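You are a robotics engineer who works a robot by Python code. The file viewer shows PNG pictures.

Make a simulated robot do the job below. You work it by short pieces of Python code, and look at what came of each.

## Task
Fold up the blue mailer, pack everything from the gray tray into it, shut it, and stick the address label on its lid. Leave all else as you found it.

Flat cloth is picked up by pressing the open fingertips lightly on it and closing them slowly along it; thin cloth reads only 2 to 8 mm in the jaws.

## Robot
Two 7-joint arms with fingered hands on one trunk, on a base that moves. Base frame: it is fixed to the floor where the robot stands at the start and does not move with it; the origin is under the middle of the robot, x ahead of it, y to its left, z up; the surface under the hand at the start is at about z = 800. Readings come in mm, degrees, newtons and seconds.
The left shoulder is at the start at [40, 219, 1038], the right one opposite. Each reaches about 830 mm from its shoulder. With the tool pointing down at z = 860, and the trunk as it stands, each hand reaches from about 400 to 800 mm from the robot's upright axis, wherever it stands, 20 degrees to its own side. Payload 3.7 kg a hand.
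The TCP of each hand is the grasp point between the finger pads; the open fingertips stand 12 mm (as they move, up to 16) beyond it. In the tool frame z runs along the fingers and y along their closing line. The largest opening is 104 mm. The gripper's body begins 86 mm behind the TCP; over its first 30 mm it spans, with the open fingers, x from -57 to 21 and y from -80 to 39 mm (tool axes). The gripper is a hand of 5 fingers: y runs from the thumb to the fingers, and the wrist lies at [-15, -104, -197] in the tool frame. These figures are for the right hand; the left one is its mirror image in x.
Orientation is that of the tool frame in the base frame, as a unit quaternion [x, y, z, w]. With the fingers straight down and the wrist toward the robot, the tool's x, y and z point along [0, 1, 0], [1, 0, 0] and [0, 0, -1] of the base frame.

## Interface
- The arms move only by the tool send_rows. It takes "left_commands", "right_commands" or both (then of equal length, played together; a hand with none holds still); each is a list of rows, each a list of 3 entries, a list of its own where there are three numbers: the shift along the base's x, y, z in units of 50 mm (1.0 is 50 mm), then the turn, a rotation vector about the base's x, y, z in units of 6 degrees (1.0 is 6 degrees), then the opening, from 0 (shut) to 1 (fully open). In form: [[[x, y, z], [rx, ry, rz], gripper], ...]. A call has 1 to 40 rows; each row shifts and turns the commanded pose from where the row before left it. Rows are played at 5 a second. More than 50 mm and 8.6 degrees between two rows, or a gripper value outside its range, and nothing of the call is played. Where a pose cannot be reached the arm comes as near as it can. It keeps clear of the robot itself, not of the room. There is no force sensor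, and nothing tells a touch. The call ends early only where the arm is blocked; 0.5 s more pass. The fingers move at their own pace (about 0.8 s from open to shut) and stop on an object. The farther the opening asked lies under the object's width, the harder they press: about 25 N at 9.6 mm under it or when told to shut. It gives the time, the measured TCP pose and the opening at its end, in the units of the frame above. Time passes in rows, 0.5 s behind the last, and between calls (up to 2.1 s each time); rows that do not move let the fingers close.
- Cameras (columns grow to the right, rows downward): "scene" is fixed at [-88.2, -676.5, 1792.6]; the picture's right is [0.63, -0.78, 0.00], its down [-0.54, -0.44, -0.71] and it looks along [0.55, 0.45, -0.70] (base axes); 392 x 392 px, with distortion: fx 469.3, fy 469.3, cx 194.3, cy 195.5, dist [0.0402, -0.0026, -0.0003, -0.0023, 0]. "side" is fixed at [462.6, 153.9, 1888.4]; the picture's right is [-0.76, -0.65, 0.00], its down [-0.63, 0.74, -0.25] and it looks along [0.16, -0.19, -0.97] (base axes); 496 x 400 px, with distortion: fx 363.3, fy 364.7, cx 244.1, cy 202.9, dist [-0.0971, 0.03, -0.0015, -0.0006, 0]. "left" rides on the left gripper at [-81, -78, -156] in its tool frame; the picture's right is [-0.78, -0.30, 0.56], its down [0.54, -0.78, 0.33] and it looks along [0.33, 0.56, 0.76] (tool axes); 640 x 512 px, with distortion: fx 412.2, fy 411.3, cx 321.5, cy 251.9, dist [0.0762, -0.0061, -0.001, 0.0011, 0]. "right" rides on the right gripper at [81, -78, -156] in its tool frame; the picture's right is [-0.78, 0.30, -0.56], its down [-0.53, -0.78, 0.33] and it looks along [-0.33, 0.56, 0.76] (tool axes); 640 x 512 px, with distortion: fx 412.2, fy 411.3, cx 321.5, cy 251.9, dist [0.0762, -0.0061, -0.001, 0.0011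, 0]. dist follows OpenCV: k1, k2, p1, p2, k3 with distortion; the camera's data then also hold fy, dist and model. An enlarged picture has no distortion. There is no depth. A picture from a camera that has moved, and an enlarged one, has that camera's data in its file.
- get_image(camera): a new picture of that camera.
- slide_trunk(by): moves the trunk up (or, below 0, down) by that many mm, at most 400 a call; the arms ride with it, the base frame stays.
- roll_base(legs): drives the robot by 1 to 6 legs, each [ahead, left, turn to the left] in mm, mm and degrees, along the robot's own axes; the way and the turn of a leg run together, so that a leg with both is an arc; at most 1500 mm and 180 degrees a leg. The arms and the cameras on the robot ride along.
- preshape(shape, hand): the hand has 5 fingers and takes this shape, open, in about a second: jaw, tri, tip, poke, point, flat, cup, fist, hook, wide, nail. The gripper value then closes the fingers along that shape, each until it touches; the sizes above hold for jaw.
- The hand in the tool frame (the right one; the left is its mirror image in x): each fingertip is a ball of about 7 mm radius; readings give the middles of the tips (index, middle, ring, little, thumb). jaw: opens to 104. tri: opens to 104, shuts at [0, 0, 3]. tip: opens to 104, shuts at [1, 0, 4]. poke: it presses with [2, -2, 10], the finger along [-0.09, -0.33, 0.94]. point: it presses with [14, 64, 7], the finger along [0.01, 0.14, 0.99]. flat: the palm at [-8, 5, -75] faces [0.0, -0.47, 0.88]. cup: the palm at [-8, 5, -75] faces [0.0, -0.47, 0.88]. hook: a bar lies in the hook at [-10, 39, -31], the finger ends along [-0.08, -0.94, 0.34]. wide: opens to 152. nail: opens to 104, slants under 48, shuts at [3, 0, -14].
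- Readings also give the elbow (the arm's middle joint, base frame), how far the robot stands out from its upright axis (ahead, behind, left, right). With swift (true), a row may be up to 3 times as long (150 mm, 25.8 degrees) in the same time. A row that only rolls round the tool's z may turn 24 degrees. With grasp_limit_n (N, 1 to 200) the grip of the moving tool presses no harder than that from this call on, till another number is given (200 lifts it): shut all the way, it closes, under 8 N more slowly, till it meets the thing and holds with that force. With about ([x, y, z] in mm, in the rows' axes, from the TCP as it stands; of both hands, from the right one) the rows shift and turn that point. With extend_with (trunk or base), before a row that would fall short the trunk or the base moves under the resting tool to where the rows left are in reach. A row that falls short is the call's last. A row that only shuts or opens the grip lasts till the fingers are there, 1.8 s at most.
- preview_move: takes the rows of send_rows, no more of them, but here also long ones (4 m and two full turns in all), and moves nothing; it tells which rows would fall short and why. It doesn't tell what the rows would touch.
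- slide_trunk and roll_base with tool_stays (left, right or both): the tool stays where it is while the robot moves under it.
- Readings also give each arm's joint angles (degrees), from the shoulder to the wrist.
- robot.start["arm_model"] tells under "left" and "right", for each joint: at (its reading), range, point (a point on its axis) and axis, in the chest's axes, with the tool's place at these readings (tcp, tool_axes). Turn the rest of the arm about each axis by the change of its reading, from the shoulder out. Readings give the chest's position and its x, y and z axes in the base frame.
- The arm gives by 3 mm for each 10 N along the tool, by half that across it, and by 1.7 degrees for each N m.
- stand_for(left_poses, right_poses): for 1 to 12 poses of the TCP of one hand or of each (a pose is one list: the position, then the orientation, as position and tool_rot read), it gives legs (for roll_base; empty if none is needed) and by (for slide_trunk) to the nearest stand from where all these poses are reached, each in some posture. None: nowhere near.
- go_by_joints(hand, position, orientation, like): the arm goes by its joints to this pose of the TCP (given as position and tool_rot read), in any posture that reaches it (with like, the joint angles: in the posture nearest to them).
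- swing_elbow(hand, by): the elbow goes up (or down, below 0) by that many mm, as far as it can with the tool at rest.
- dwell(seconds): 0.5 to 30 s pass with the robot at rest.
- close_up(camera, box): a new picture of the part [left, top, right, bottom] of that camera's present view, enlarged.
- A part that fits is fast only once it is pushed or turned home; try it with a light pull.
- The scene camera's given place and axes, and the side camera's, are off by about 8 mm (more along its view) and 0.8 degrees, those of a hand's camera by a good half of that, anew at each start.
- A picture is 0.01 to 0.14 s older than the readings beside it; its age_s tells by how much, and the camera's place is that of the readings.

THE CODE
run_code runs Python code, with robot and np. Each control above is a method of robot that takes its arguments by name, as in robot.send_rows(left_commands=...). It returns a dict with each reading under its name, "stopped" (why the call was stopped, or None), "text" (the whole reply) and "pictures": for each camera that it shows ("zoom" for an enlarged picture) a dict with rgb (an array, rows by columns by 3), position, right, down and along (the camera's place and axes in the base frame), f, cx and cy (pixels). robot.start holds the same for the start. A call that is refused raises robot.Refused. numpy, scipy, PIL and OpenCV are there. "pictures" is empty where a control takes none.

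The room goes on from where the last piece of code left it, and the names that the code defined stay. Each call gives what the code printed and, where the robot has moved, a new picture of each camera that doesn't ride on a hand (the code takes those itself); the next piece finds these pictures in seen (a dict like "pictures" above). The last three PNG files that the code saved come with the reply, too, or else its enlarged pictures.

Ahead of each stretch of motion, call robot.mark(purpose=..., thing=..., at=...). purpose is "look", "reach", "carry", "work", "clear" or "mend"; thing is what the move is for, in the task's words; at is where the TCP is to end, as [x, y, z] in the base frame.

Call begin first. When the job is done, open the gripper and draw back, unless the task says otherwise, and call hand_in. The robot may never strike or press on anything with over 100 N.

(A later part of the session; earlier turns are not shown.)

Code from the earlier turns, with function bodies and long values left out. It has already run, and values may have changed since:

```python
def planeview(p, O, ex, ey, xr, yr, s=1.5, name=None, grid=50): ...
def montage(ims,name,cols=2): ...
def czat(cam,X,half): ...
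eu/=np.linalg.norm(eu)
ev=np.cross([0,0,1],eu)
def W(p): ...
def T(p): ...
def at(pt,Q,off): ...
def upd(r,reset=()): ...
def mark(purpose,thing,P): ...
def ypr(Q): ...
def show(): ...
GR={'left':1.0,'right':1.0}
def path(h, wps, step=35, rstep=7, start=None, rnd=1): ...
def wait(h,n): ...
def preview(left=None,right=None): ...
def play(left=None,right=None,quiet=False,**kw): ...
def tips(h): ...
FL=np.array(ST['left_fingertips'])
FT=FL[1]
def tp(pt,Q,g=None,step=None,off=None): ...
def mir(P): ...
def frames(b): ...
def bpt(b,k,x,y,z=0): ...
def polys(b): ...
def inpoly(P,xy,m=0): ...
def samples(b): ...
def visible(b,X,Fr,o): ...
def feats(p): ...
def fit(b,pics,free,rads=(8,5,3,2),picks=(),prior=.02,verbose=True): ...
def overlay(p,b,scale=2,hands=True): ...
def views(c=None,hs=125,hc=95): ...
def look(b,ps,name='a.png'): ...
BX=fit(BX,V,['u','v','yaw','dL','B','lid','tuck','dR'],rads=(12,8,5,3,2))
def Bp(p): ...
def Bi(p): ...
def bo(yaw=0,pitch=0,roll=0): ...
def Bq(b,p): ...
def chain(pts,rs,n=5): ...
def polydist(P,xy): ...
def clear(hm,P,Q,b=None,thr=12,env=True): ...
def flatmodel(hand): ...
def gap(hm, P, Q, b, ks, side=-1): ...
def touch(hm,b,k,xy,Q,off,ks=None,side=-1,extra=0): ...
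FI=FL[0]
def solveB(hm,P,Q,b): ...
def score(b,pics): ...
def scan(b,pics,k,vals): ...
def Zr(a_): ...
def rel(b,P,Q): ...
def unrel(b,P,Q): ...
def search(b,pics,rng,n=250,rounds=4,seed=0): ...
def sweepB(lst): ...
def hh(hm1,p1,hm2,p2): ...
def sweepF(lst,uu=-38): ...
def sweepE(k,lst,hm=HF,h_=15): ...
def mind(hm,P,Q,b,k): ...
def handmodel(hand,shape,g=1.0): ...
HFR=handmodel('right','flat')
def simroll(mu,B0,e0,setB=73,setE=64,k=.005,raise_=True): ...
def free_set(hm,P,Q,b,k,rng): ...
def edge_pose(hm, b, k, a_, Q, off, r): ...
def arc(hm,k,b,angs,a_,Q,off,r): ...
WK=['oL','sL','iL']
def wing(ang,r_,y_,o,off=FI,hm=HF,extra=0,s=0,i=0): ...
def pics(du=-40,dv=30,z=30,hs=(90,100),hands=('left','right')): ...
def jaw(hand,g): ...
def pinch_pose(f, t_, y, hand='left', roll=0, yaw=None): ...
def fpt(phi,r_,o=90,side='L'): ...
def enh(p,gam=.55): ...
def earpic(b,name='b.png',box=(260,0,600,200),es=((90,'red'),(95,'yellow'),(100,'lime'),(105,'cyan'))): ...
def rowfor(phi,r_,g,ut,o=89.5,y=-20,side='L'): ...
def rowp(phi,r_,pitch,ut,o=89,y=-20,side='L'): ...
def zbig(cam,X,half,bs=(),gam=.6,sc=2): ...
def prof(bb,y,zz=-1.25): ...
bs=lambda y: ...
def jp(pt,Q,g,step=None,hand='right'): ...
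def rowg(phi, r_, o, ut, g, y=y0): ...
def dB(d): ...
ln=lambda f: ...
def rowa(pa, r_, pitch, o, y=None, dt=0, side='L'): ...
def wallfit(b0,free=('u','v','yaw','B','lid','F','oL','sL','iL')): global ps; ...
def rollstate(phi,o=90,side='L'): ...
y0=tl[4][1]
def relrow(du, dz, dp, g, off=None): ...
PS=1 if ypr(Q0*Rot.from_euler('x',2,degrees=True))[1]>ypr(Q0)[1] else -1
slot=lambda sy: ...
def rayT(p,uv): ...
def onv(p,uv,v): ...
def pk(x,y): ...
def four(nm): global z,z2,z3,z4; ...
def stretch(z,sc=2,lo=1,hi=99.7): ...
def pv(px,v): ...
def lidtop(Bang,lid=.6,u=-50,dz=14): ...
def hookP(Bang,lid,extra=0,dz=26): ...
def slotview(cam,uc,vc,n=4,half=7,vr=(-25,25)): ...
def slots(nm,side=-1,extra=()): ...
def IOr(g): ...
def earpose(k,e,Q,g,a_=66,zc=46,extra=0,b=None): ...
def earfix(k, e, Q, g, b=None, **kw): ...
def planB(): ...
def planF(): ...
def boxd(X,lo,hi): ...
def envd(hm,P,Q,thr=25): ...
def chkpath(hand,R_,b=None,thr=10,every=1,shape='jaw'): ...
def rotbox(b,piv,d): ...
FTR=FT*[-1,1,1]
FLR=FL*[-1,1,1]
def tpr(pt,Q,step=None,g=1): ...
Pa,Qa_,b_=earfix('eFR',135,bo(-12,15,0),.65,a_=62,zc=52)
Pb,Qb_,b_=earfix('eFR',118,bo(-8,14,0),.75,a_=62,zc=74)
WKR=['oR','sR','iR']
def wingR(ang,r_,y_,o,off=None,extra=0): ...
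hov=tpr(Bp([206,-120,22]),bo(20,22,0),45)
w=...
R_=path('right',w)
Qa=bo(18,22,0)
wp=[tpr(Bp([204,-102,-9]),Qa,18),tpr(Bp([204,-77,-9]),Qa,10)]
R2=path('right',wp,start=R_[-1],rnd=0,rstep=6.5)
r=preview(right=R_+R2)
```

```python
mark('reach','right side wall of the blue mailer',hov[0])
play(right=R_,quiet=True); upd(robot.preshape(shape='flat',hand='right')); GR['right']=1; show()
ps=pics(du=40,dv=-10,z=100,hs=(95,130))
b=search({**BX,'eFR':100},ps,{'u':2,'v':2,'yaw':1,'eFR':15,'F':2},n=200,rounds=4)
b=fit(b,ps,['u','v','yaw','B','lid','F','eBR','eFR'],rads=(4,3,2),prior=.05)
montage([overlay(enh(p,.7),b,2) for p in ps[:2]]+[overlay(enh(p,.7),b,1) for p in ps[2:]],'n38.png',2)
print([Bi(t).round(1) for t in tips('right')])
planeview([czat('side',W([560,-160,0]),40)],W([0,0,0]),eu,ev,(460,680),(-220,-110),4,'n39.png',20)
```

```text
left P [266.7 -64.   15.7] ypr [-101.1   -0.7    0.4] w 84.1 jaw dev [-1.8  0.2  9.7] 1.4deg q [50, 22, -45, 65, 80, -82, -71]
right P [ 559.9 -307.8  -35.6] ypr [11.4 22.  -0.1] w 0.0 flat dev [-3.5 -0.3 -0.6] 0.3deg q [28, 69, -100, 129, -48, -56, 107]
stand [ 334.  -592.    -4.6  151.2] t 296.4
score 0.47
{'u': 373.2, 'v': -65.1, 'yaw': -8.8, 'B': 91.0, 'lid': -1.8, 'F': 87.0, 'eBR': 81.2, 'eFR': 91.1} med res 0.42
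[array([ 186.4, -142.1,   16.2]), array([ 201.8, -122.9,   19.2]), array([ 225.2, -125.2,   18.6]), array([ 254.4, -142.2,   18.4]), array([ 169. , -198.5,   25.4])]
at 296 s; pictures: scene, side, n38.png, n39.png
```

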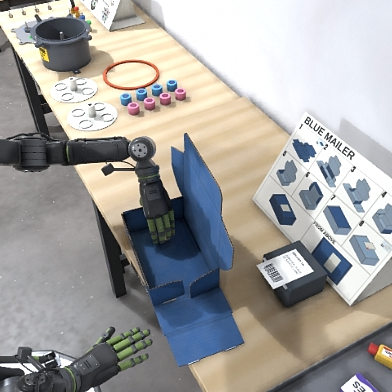

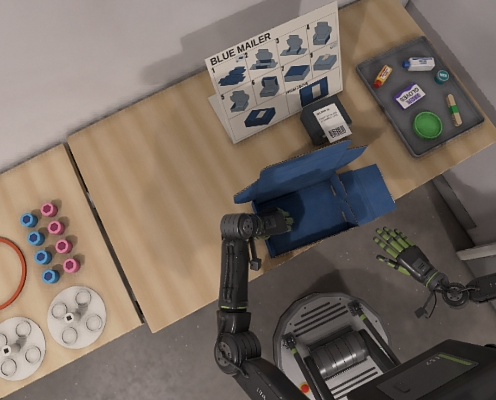

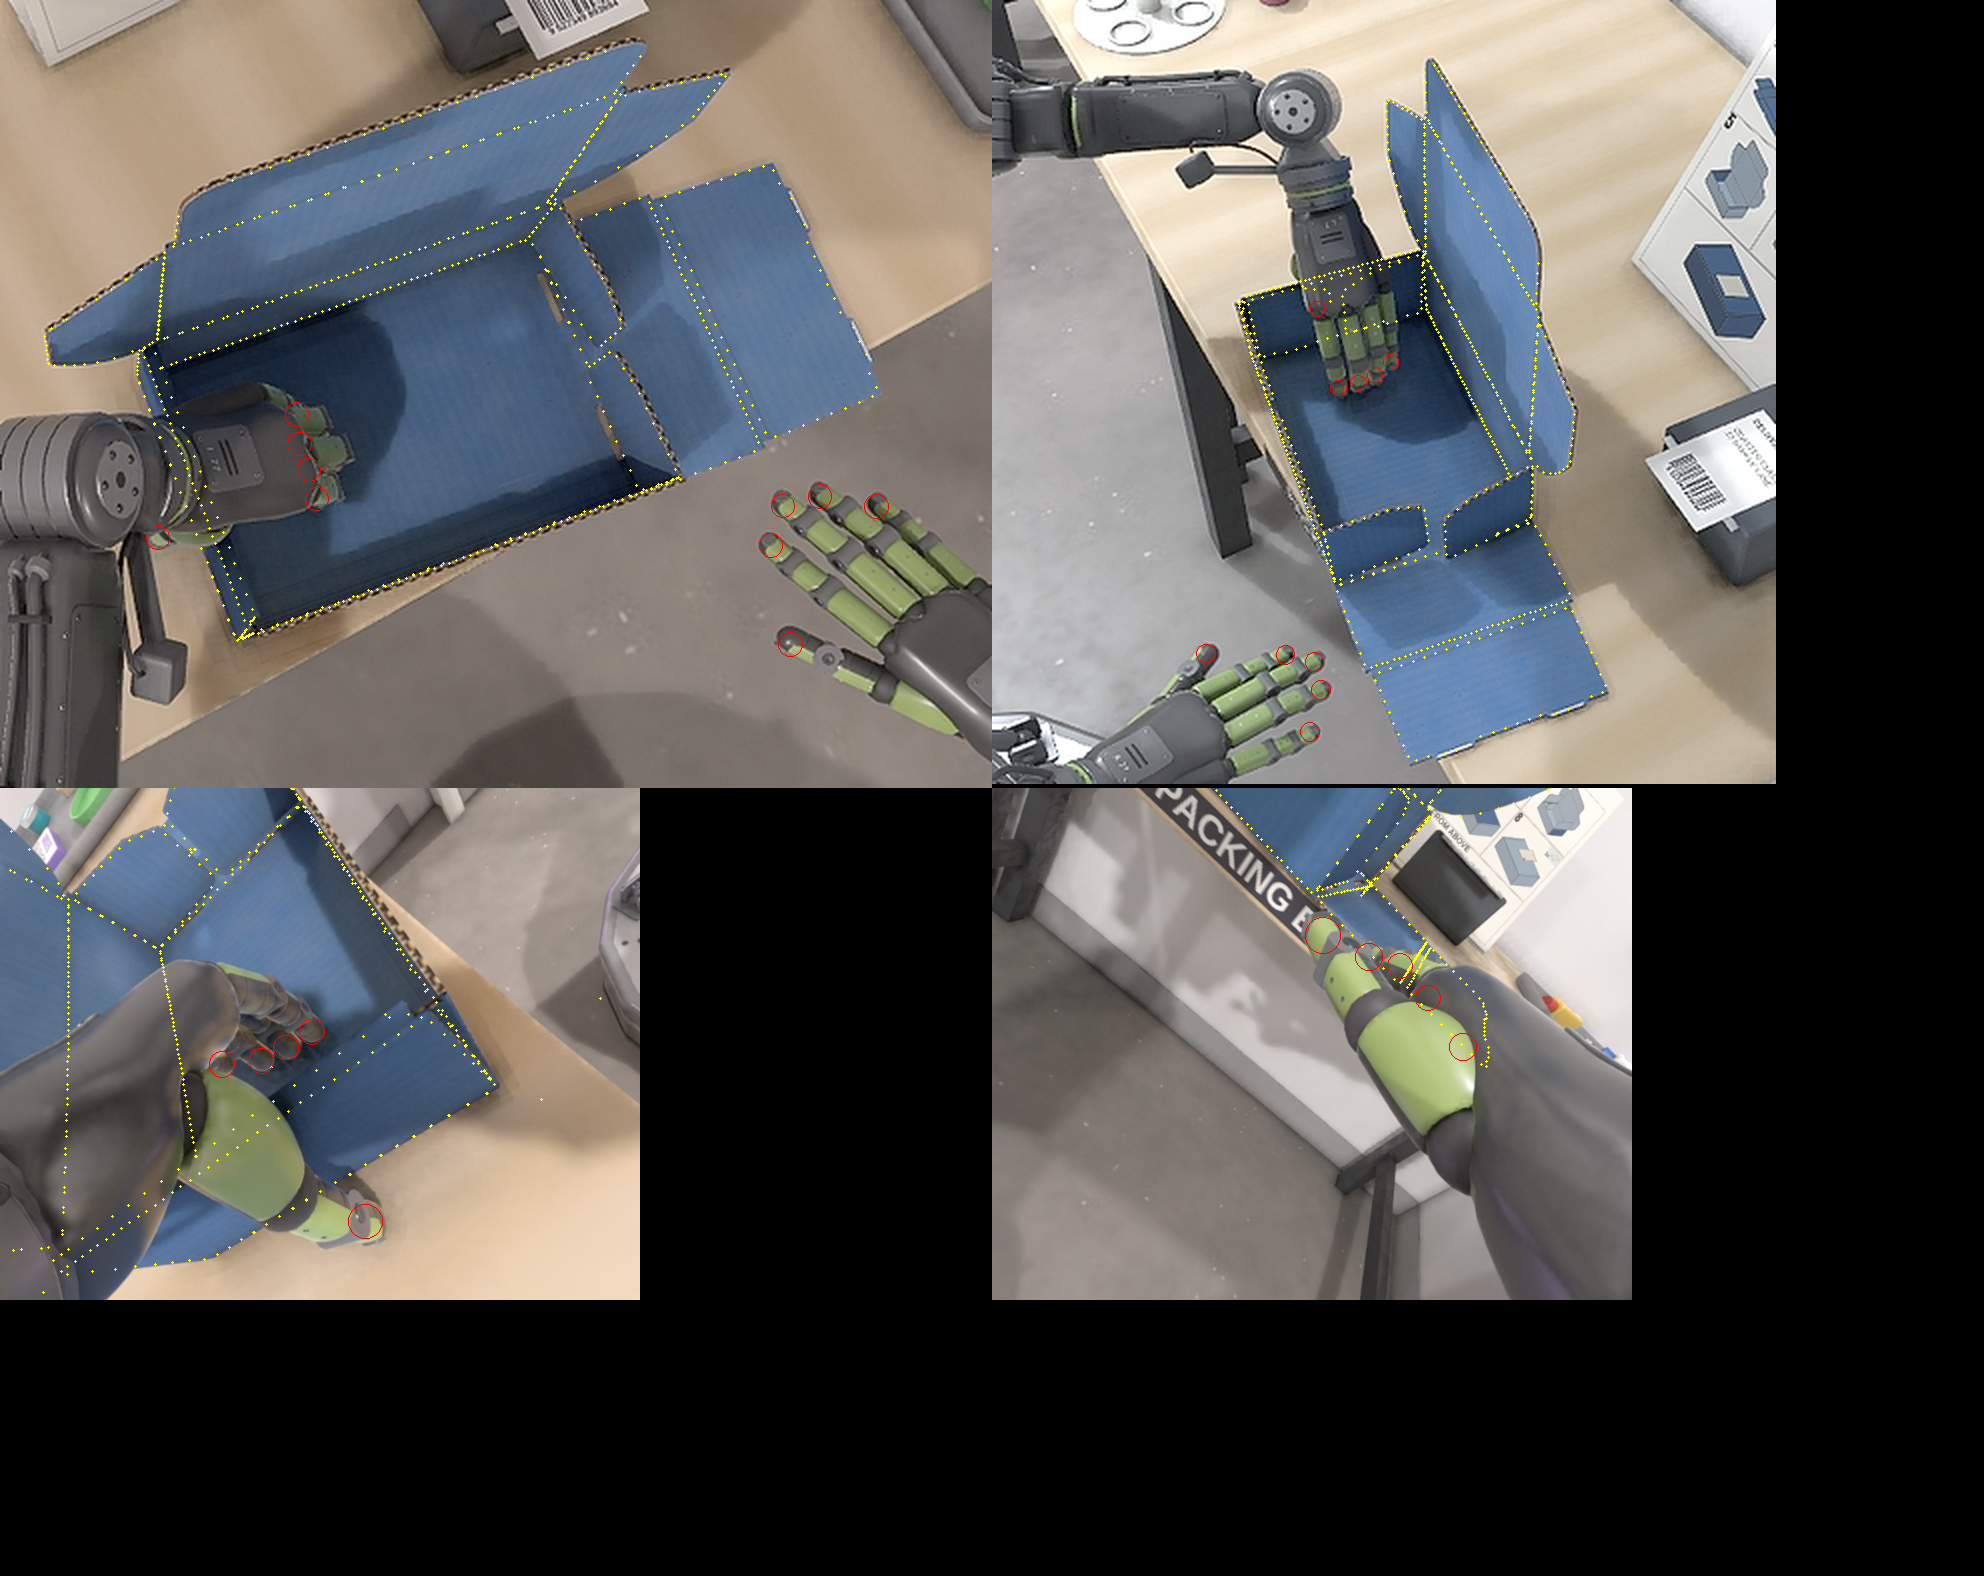

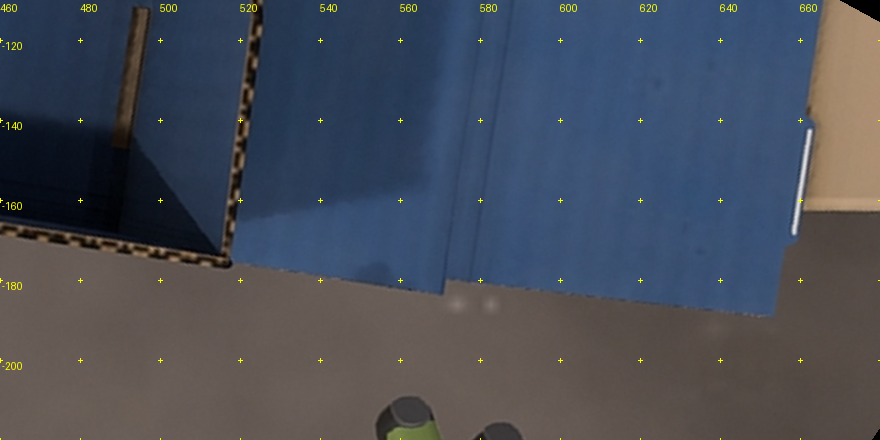

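```python
BX.update({k:b[k] for k in ('u','v','yaw','eBR','eFR','F')})
Qa=bo(18,22,0)
wp=[tpr(Bp([206,-101,-8]),Qa,18),tpr(Bp([205,-77.5,-8]),Qa,12)]
for ang,r_,y_,o in ((10,74,-76,(19,21,0)),(26,75,-76,(26,17,-5)),(38,74,-76,(35,15,-11))):
    P,Q,bb=wingR(ang,r_,y_,o); wp.append((P,Q,1,18))
R_=path('right',wp,rnd=0,rstep=6.5)
mark('work','right side wall of the blue mailer',R_[-1][0])
play(right=R_)
ps=pics(du=40,dv=-10,z=100,hs=(95,130))
b=search({**BX,'oR':38},ps,{'u':3,'v':3,'yaw':2,'oR':8,'eBR':6,'B':4},n=250,rounds=4)
b=fit(b,ps,['u','v','yaw','z','rx','ry','B','lid','F','eBR','eFR','oR','iR'],rads=(4,3,2),prior=.05)
montage([overlay(enh(p,.7),b,2) for p in ps[:2]]+[overlay(enh(p,.7),b,1) for p in ps[2:]],'n40.png',2)
R,t=frames(b)['oR']; print([((x-t)@R).round(1) for x in tips('right')])
```

```text
left P [267.6 -64.2  15.8] ypr [-100.9   -0.7    0.8] w 84.1 jaw dev [-0.9  0.1  9.8] 1.5deg q [50, 22, -45, 66, 79, -82, -71]
right P [ 596.8 -257.6   -7.9] ypr [ 26.4  14.8 -10.9] w 0.0 flat dev [ 0.8  1.7 -0.8] 0.3deg q [46, 76, -100, 128, -24, -37, 79]
stand [ 333.9 -591.9   -4.6  149.4] t 298.8
score 0.50
{'u': 376.1, 'v': -63.0, 'yaw': -7.6, 'z': -0.1, 'rx': 0.1, 'ry': 0.1, 'B': 87.9, 'lid': -1.4, 'F': 87.2, 'eBR': 85.7, 'eFR': 91.4, 'oR': 38.2, 'iR': 1.9} med res 0.46
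[array([ 189.1, -104.6,   -4.2]), array([201.9, -81.2, -10.8]), array([224.1, -76.4, -15.1]), array([253.2, -86.8, -29.8]), array([ 193.5, -156.7,    5.5])]
at 299 s; pictures: scene, side, n40.png
```

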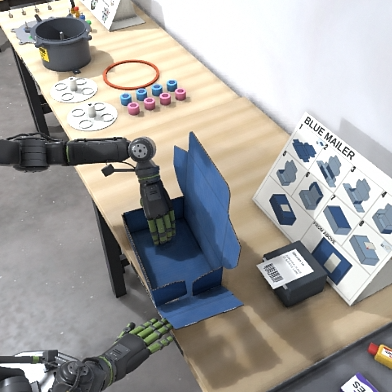

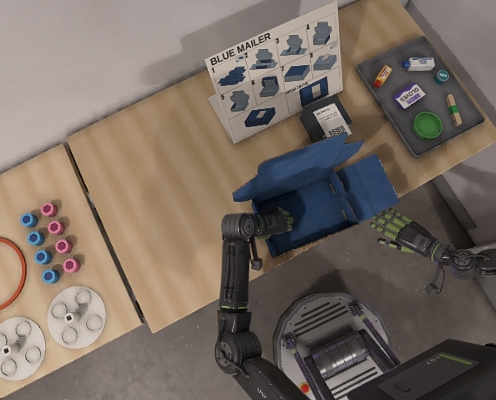

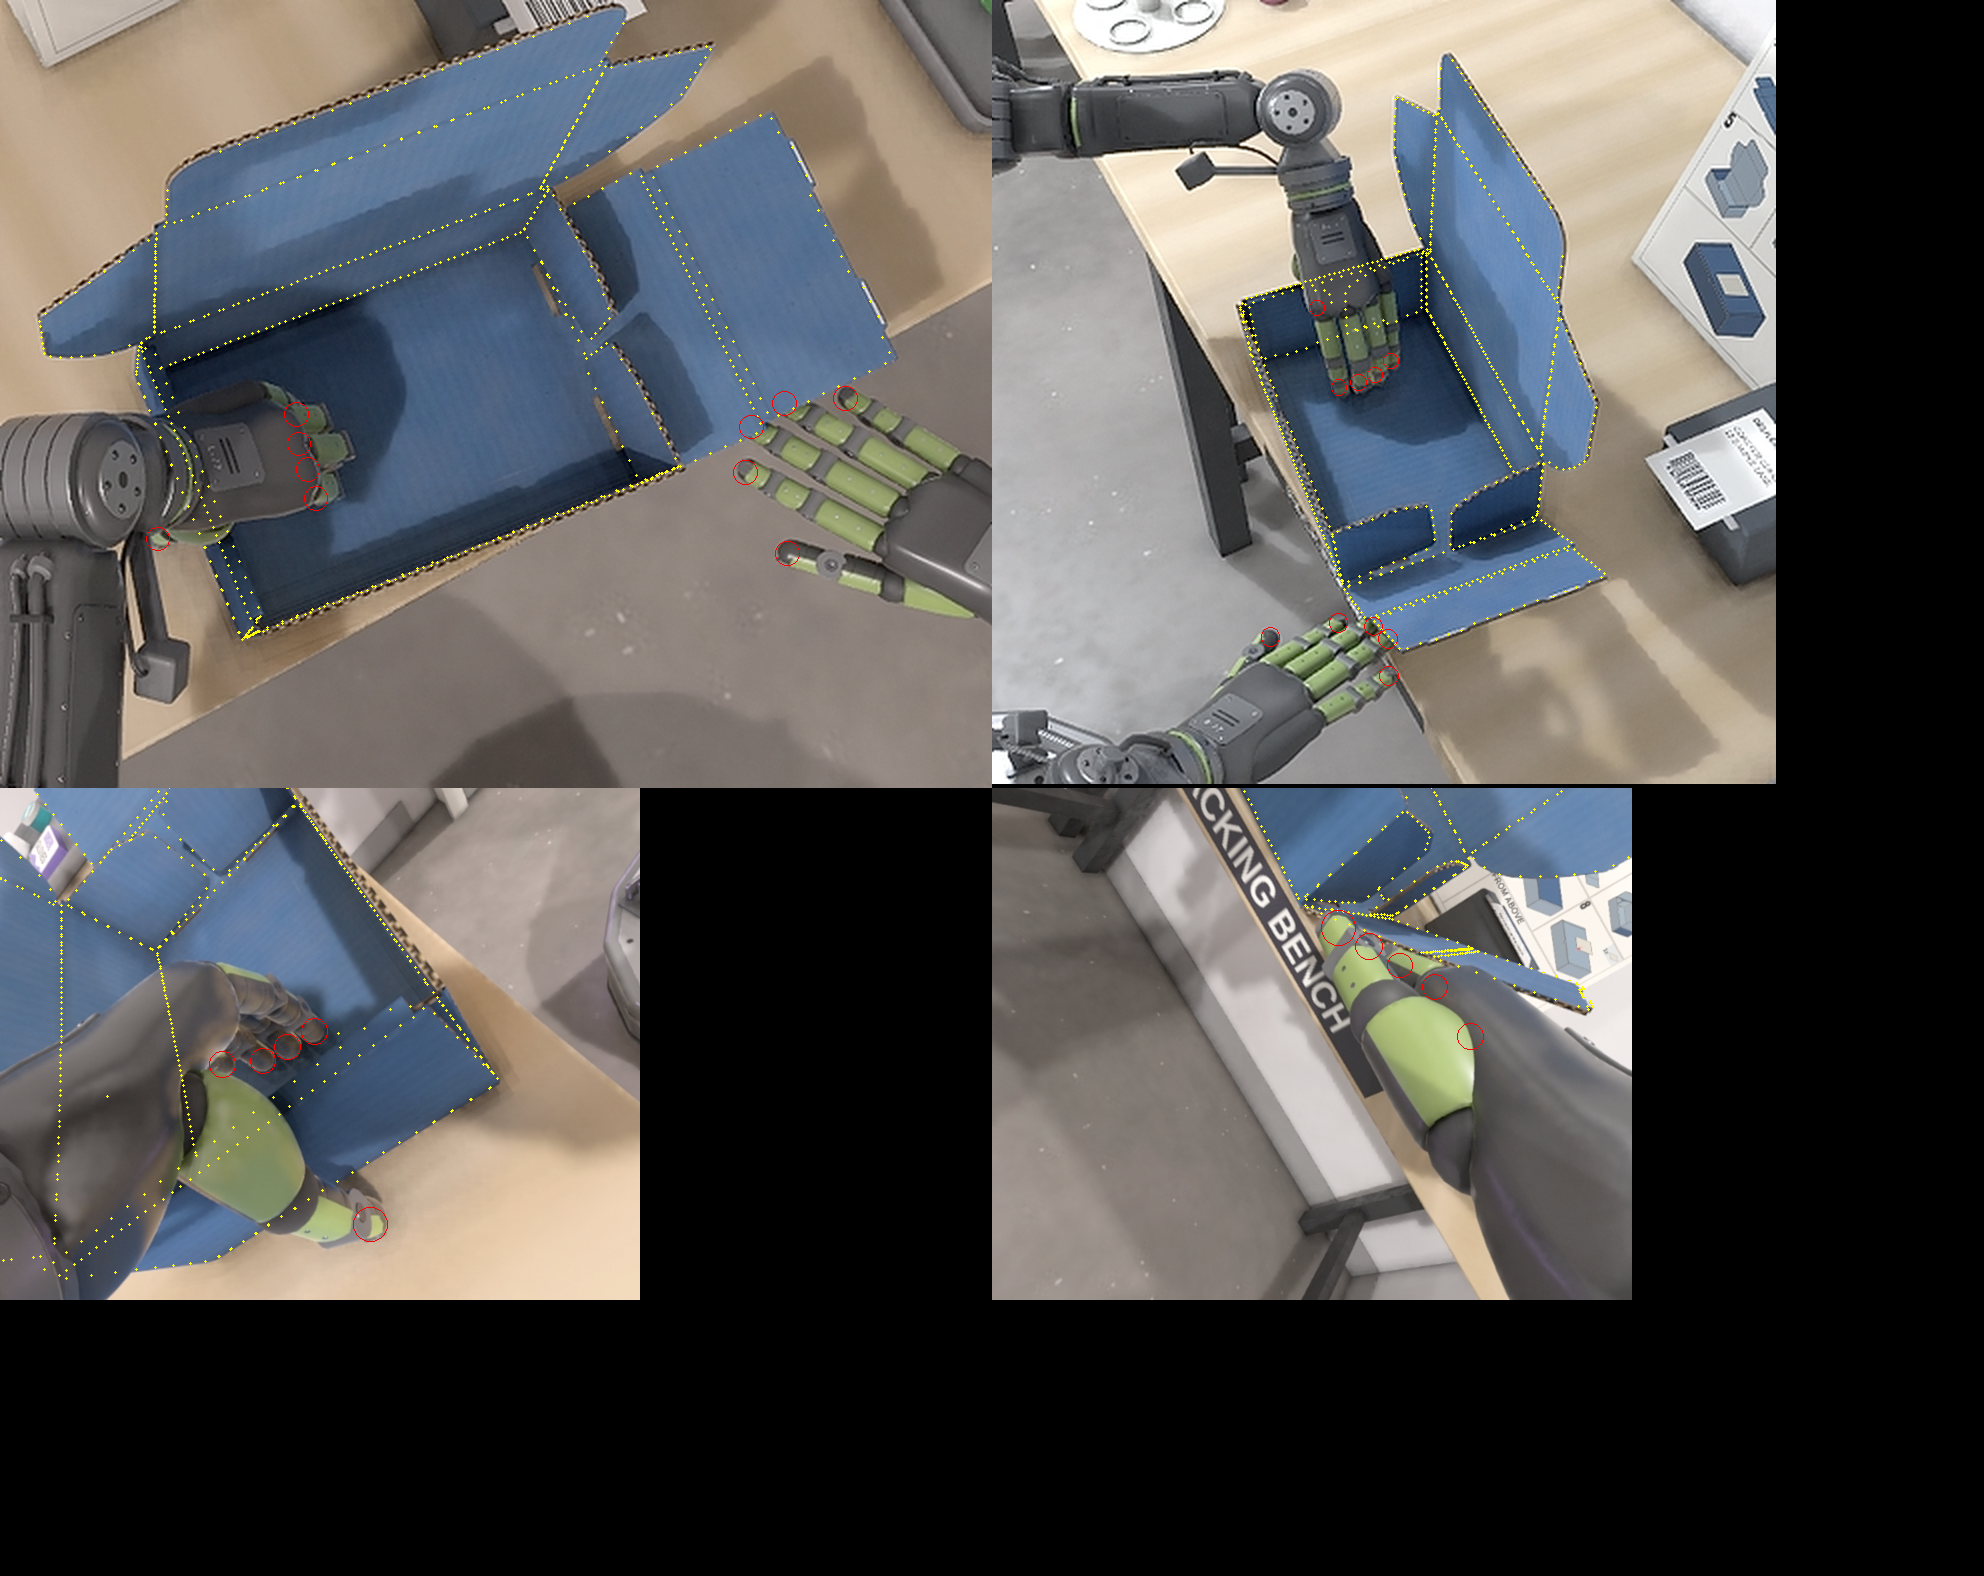

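```python
BX.update({k:b[k] for k in ('u','v','yaw','eBR','eFR','F','B','lid')})
wp=[]
for ang,r_,y_,o in ((50,71,-76,(47,12,-14)),(62,69,-71,(60,9,-12)),(74,67,-65,(72,5,-8)),(82,66,-61,(80,2,-4)),(87,66,-58,(86,0,0))):
    P,Q,bb=wingR(ang,r_,y_,o); wp.append((P,Q,1,22))
R_=path('right',wp,rnd=0,rstep=6.5)
mark('work','right side wall of the blue mailer',R_[-1][0])
play(right=R_)
ps=pics(du=40,dv=-10,z=100,hs=(95,130))
b=search({**BX,'oR':86,'eBR':89},ps,{'u':3,'v':3,'yaw':2,'oR':6,'iR':6,'B':3},n=250,rounds=4)
b=fit(b,ps,['u','v','yaw','B','lid','F','eBR','eFR','oR','iR','sR'],rads=(4,3,2),prior=.05)
montage([overlay(enh(p,.7),b,2) for p in ps[:2]]+[overlay(enh(p,.7),b,1) for p in ps[2:]],'n41.png',2)
R,t=frames(b)['oR']; print([((x-t)@R).round(1) for x in tips('right')])
```

```text
left P [268.2 -64.4  15.7] ypr [-100.8   -0.8    0.7] w 81.5 jaw dev [-0.3 -0.1  9.7] 1.5deg q [50, 22, -45, 66, 79, -81, -71]
right P [ 612.2 -171.4   48.3] ypr [78.6  0.3  0.2] w 0.0 flat dev [-0.5  0.6  0.1] 0.4deg q [51, 59, -62, 93, 103, -64, -62]
stand [ 334.  -592.    -4.6  151.7] t 303.7
score 0.50
{'u': 375.9, 'v': -63.2, 'yaw': -7.6, 'B': 87.6, 'lid': -0.8, 'F': 87.2, 'eBR': 90.1, 'eFR': 90.7, 'oR': 93.7, 'iR': 11.9, 'sR': -17.1} med res 0.52
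[array([197.8, -81.2, -28.3]), array([201.1, -57.8, -14.2]), array([201.9, -36.4, -24.6]), array([210.7, -16.8, -51.1]), array([ 222.3, -113.4,  -62.7])]
at 304 s; pictures: scene, side, n41.png
```

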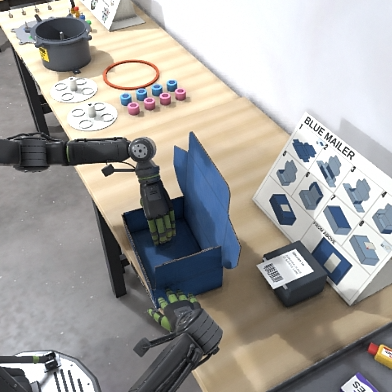

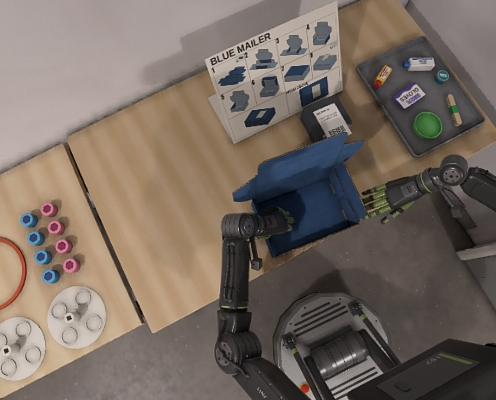

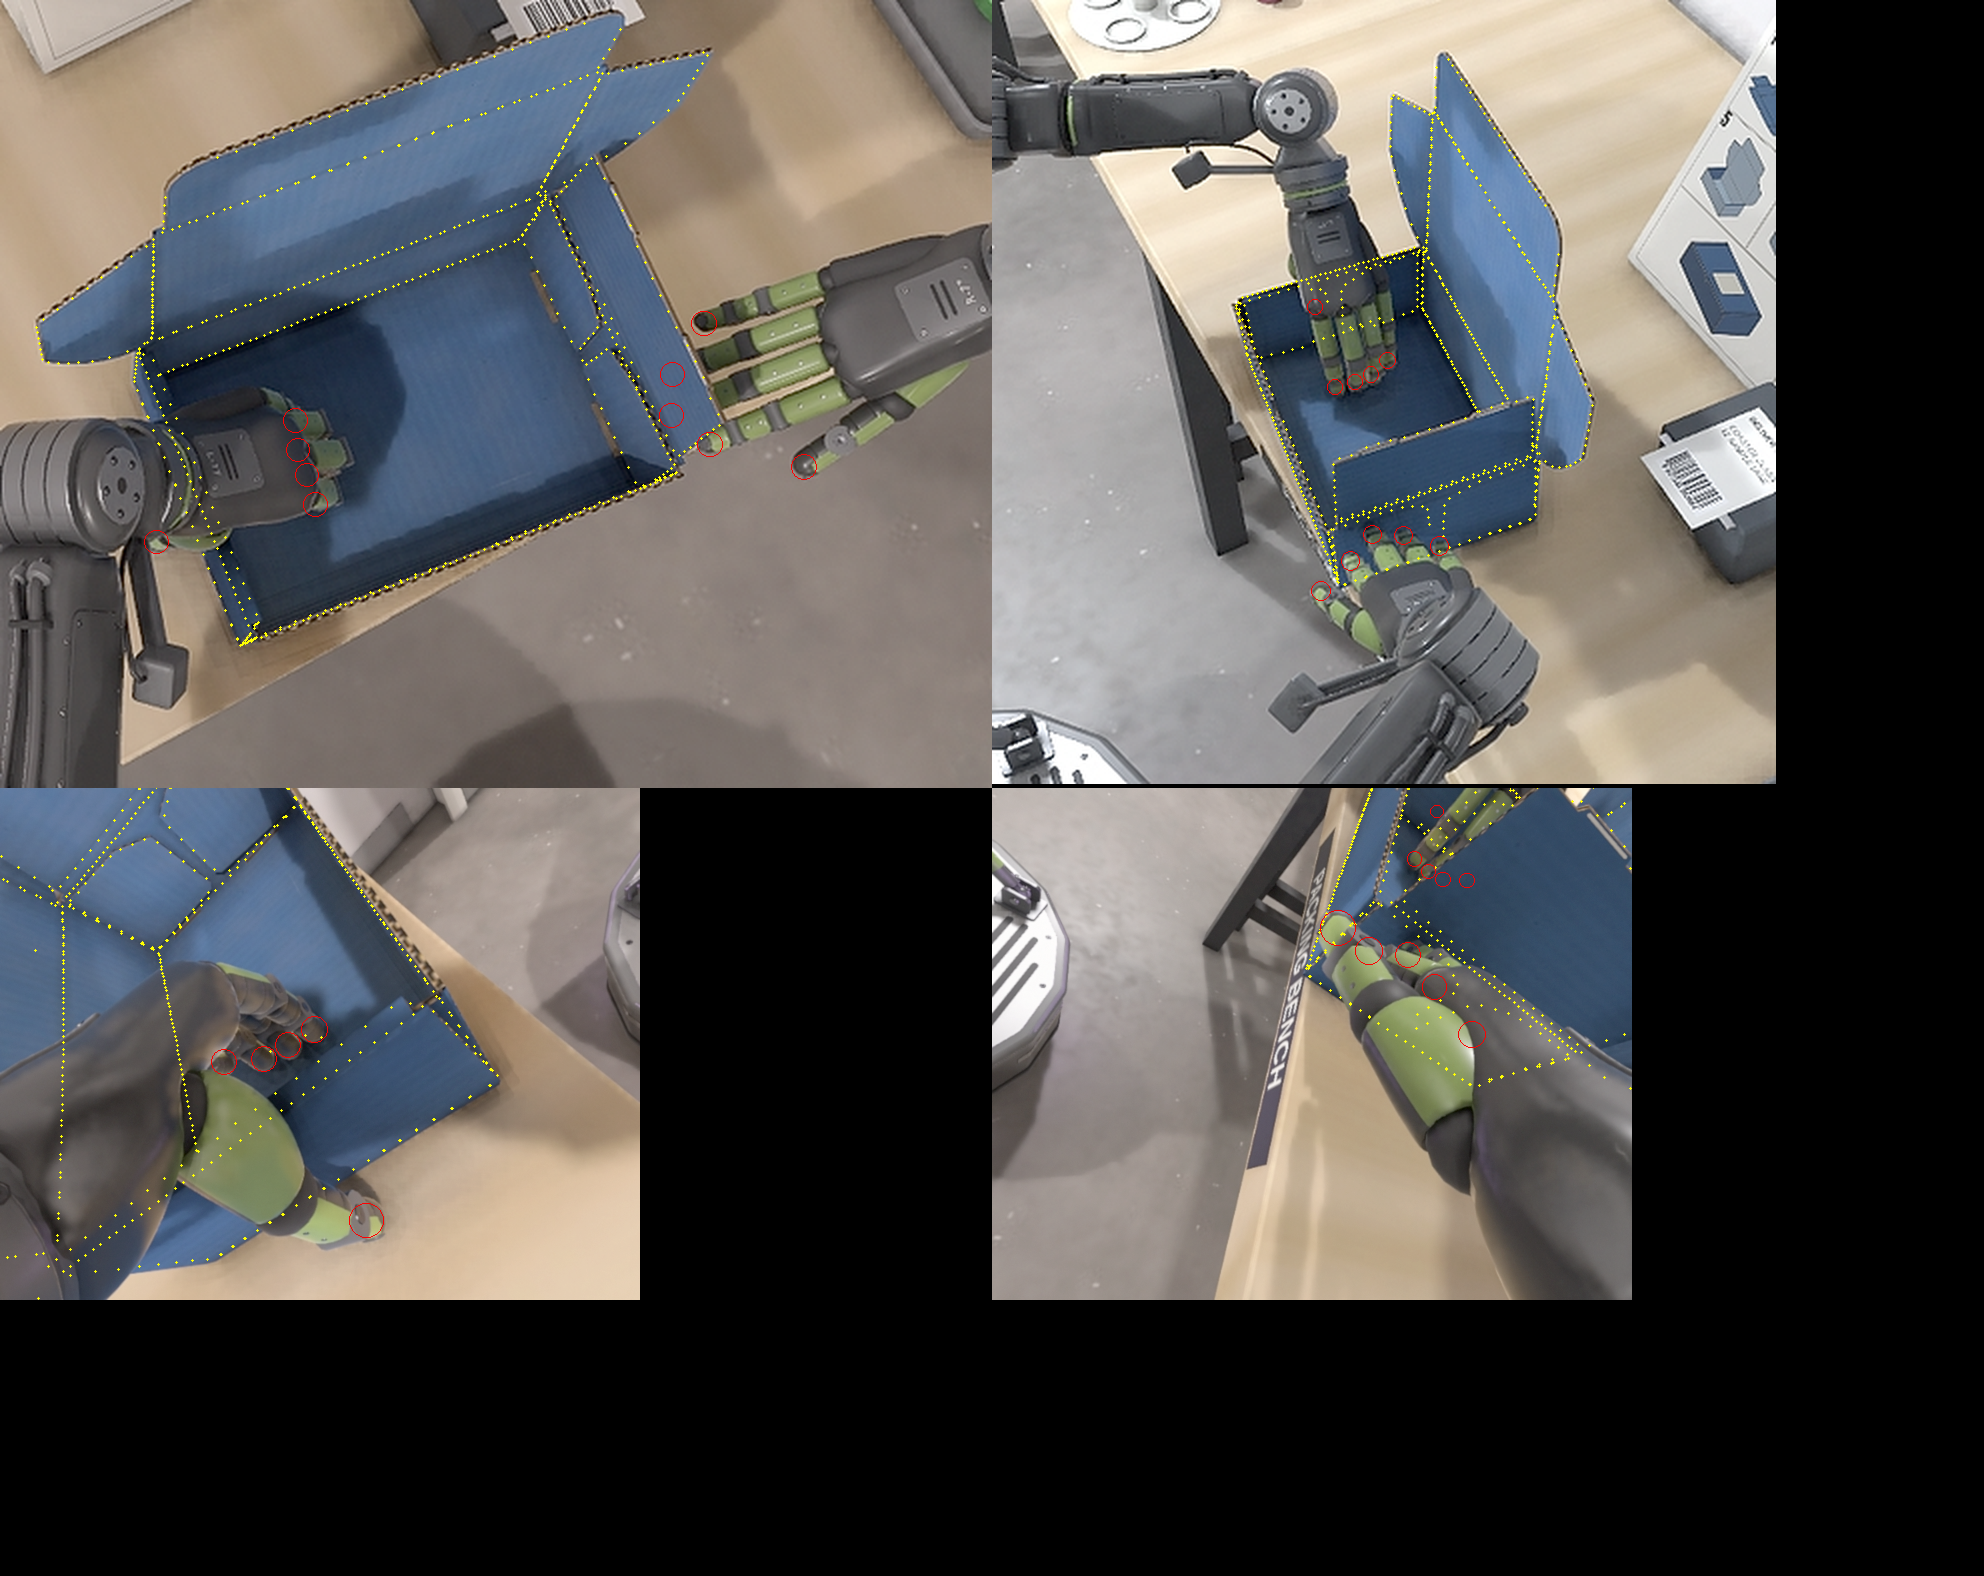

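```python
BX.update({k:b[k] for k in ('u','v','yaw','eBR','eFR','F','B','lid')}); BX.update(oR=89,sR=0,iR=0)
def rollstate(phi,o=90,side='R'):
    s=min(phi*.53,92); return {**BX,'o'+side:o,'s'+side:s,'i'+side:phi-s}
def rollrow(phi,o,r_,t_,y=-8):
    f=fpt(phi,r_,o,'R')
    if len(t_)==3: t_=f+t_[0]*np.array([np.cos(np.radians(t_[1])),-np.sin(np.radians(t_[1]))])
    P,Q,g=pinch_pose(f,t_,y,'right'); bb=rollstate(phi,o)
    print(phi,f.round(0),np.round(t_),'g %.2f'%g,ypr(Q),[c for c in clear(jaw('right',g),P,Q,bb,thr=7) if '/e' not in c],envd(jaw('right',g),P,Q))
    return (P,Q,g)
ro=[rollrow(*x) for x in ((0,74,45,(119,16,0),-25),(10,87,50,(115,22,0),-12),(35,88,53,(105,24,0)),(60,88,55,(168,78)),(80,88,56,(152,64)),(95,88,57,(146,57)),(115,88,58,(145,48)),(135,88,59,(144,38)),(155,88,59,(143,30)),(166,89,59,(142,26)))]
R_=path('right',[(P,Q,g,st) for (P,Q,g),st in zip(ro[:5],(28,24,18,15,13))],rnd=1)
r=preview(right=R_+ro[5:])
```

```text
0 [176. 124.] [290.  91.] g 1.00 [82.4 16.7  0. ] ['index/iR- -0', 'middle/iR- -3', 'ring/iR- -1', 'little/iR- 2'] []
10 [138. 137.] [245.  94.] g 0.96 [82.4 22.7  0. ] ['index/iR- -0', 'middle/iR- -0', 'ring/iR- 1'] []
35 [111. 135.] [207.  92.] g 0.87 [82.4 24.8  0. ] ['index/iR- -0', 'middle/iR- -0', 'ring/iR- 3'] []
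60 [ 89. 122.] [168  78] g 0.72 [82.4 29.9  0. ] ['index/iR- 0', 'middle/iR- 0', 'ring/iR- 4'] []
80 [ 78. 104.] [152  64] g 0.67 [82.4 29.5  0. ] ['index/iR- 0', 'middle/iR- 0', 'ring/iR- 4'] []
95 [73. 89.] [146  57] g 0.63 [82.4 24.9  0. ] ['thumb/oR- 2', 'thumb/sR- 7', 'index/iR- 0', 'middle/iR- 0', 'ring/iR- 4'] []
115 [73. 68.] [145  48] g 0.58 [82.4 16.7  0. ] ['thumb/oR- 1', 'thumb/sR- 5', 'index/iR- -0', 'middle/iR- -0', 'ring/iR- 4'] []
135 [80. 48.] [144  38] g 0.48 [82.4 10.1  0. ] ['thumb/oR- 1', 'thumb/sR- 4', 'index/iR- -0', 'middle/iR- 0', 'ring/iR- 3'] []
155 [94. 32.] [143  30] g 0.32 [82.4  4.3  0. ] ['thumb/oR- 0', 'thumb/sR- 3', 'index/iR- -0', 'middle/iR- -0', 'ring/iR- 2'] []
166 [104.  25.] [142  26] g 0.22 [82.4  1.4  0. ] ['thumb/oR- -0', 'thumb/sR- 4', 'index/iR- -0', 'middle/iR- 0', 'ring/iR- 2', 'little/iR- 6'] []
preview 17 every row is in reach
right fingertips at the last pose, as now bent (base frame): [[441.0, -151.0, 851.0], [468.0, -148.0, 853.0], [483.0, -167.0, 855.0], [490.0, -198.0, 864.0], [398.0, -168.0, 877.0]]
at 304 s; pictures: scene, side
```

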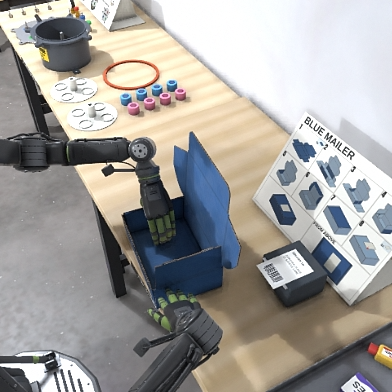

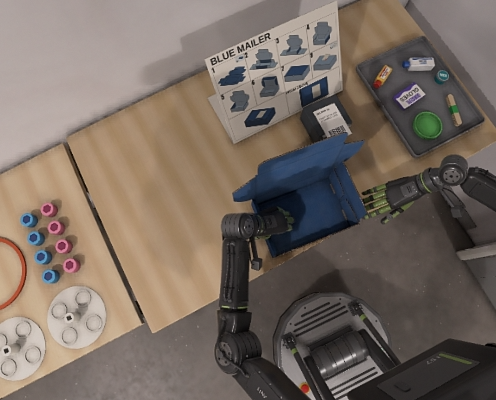

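```python
ro=[rollrow(*x) for x in ((0,74,55,(119,18,0),-25),(10,87,65,(115,24,0),-12),(35,88,63,(105,27,0)),(60,88,59.5,(168,80)),(80,88,57,(153,65)),(95,88,55,(146,57)))]
R_=path('right',[(P,Q,g,st) for (P,Q,g),st in zip(ro,(30,26,20,18,16,14))],rnd=1)
r=preview(right=R_)
if 'every row' in r['text']:
    mark('work','right inner wall of the blue mailer',R_[-1][0])
    upd(robot.preshape(shape='jaw',hand='right')); GR['right']=1
    play(right=R_)
    ps=pics(du=40,dv=-10,z=100,hs=(95,130))
    b=search(rollstate(95,88),ps,{'u':3,'v':3,'yaw':2,'oR':4,'iR':12,'sR':12,'B':3},n=250,rounds=4)
    b=fit(b,ps,['u','v','yaw','B','lid','F','eBR','eFR','oR','iR','sR'],rads=(4,3,2),prior=.05)
    montage([overlay(enh(p,.7),b,2) for p in ps[:2]]+[overlay(enh(p,.7),b,1) for p in ps[2:]],'n42.png',2)
    print([Bi(t).round(1) for t in tips('right')])
```

```text
0 [179. 134.] [292.  97.] g 1.00 [82.4 18.7  0. ] ['index/iR- -0', 'middle/iR- -1', 'ring/iR- -1', 'little/iR- 3'] []
10 [136. 152.] [241. 105.] g 0.96 [82.4 24.7  0. ] ['index/iR- 0', 'middle/iR- -0', 'ring/iR- 1'] []
35 [106. 143.] [199.  96.] g 0.87 [82.4 27.8  0. ] ['index/iR- 0', 'middle/iR- 0', 'ring/iR- 3'] []
60 [ 86. 124.] [168  80] g 0.75 [82.4 28.9  0. ] ['index/iR- 0', 'middle/iR- 0', 'ring/iR- 4'] []
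80 [ 77. 105.] [153  65] g 0.68 [82.4 28.4  0. ] ['index/iR- 0', 'middle/iR- 0', 'ring/iR- 4'] []
95 [75. 89.] [146  57] g 0.61 [82.4 25.6  0. ] ['thumb/oR- 2', 'index/iR- 0', 'middle/iR- 0', 'ring/iR- 4'] []
preview 12 every row is in reach
right fingertips at the last pose, as now bent (base frame): [[439.0, -156.0, 934.0], [464.0, -155.0, 942.0], [479.0, -174.0, 940.0], [485.0, -207.0, 939.0], [392.0, -180.0, 943.0]]
left P [267.9 -64.3  15.6] ypr [-101.    -0.7    0.6] w 83.3 jaw dev [-0.6 -0.1  9.6] 1.5deg q [50, 22, -45, 66, 80, -82, -71]
right P [485.2 -83.8  76.4] ypr [82.7 25.7 -0.2] w 63.9 jaw dev [-0.   1.9  0. ] 0.3deg q [51, 37, -55, 71, 120, -65, -79]
stand [ 333.9 -591.9   -4.6  149.3] t 307.7
score 0.54
{'u': 375.7, 'v': -62.8, 'yaw': -7.7, 'B': 87.9, 'lid': -1.1, 'F': 87.2, 'eBR': 90.2, 'eFR': 87.9, 'oR': 89.1, 'iR': 61.4, 'sR': 33.8} med res 0.51
[array([ 73.5, -11.7,  89.5]), array([73.1,  4.3, 89.7]), array([74.5, 20.6, 94.7]), array([ 79.2,  36.6, 104.9]), array([145.4,  -6.4,  56.2])]
at 308 s; pictures: scene, side, n42.png
```

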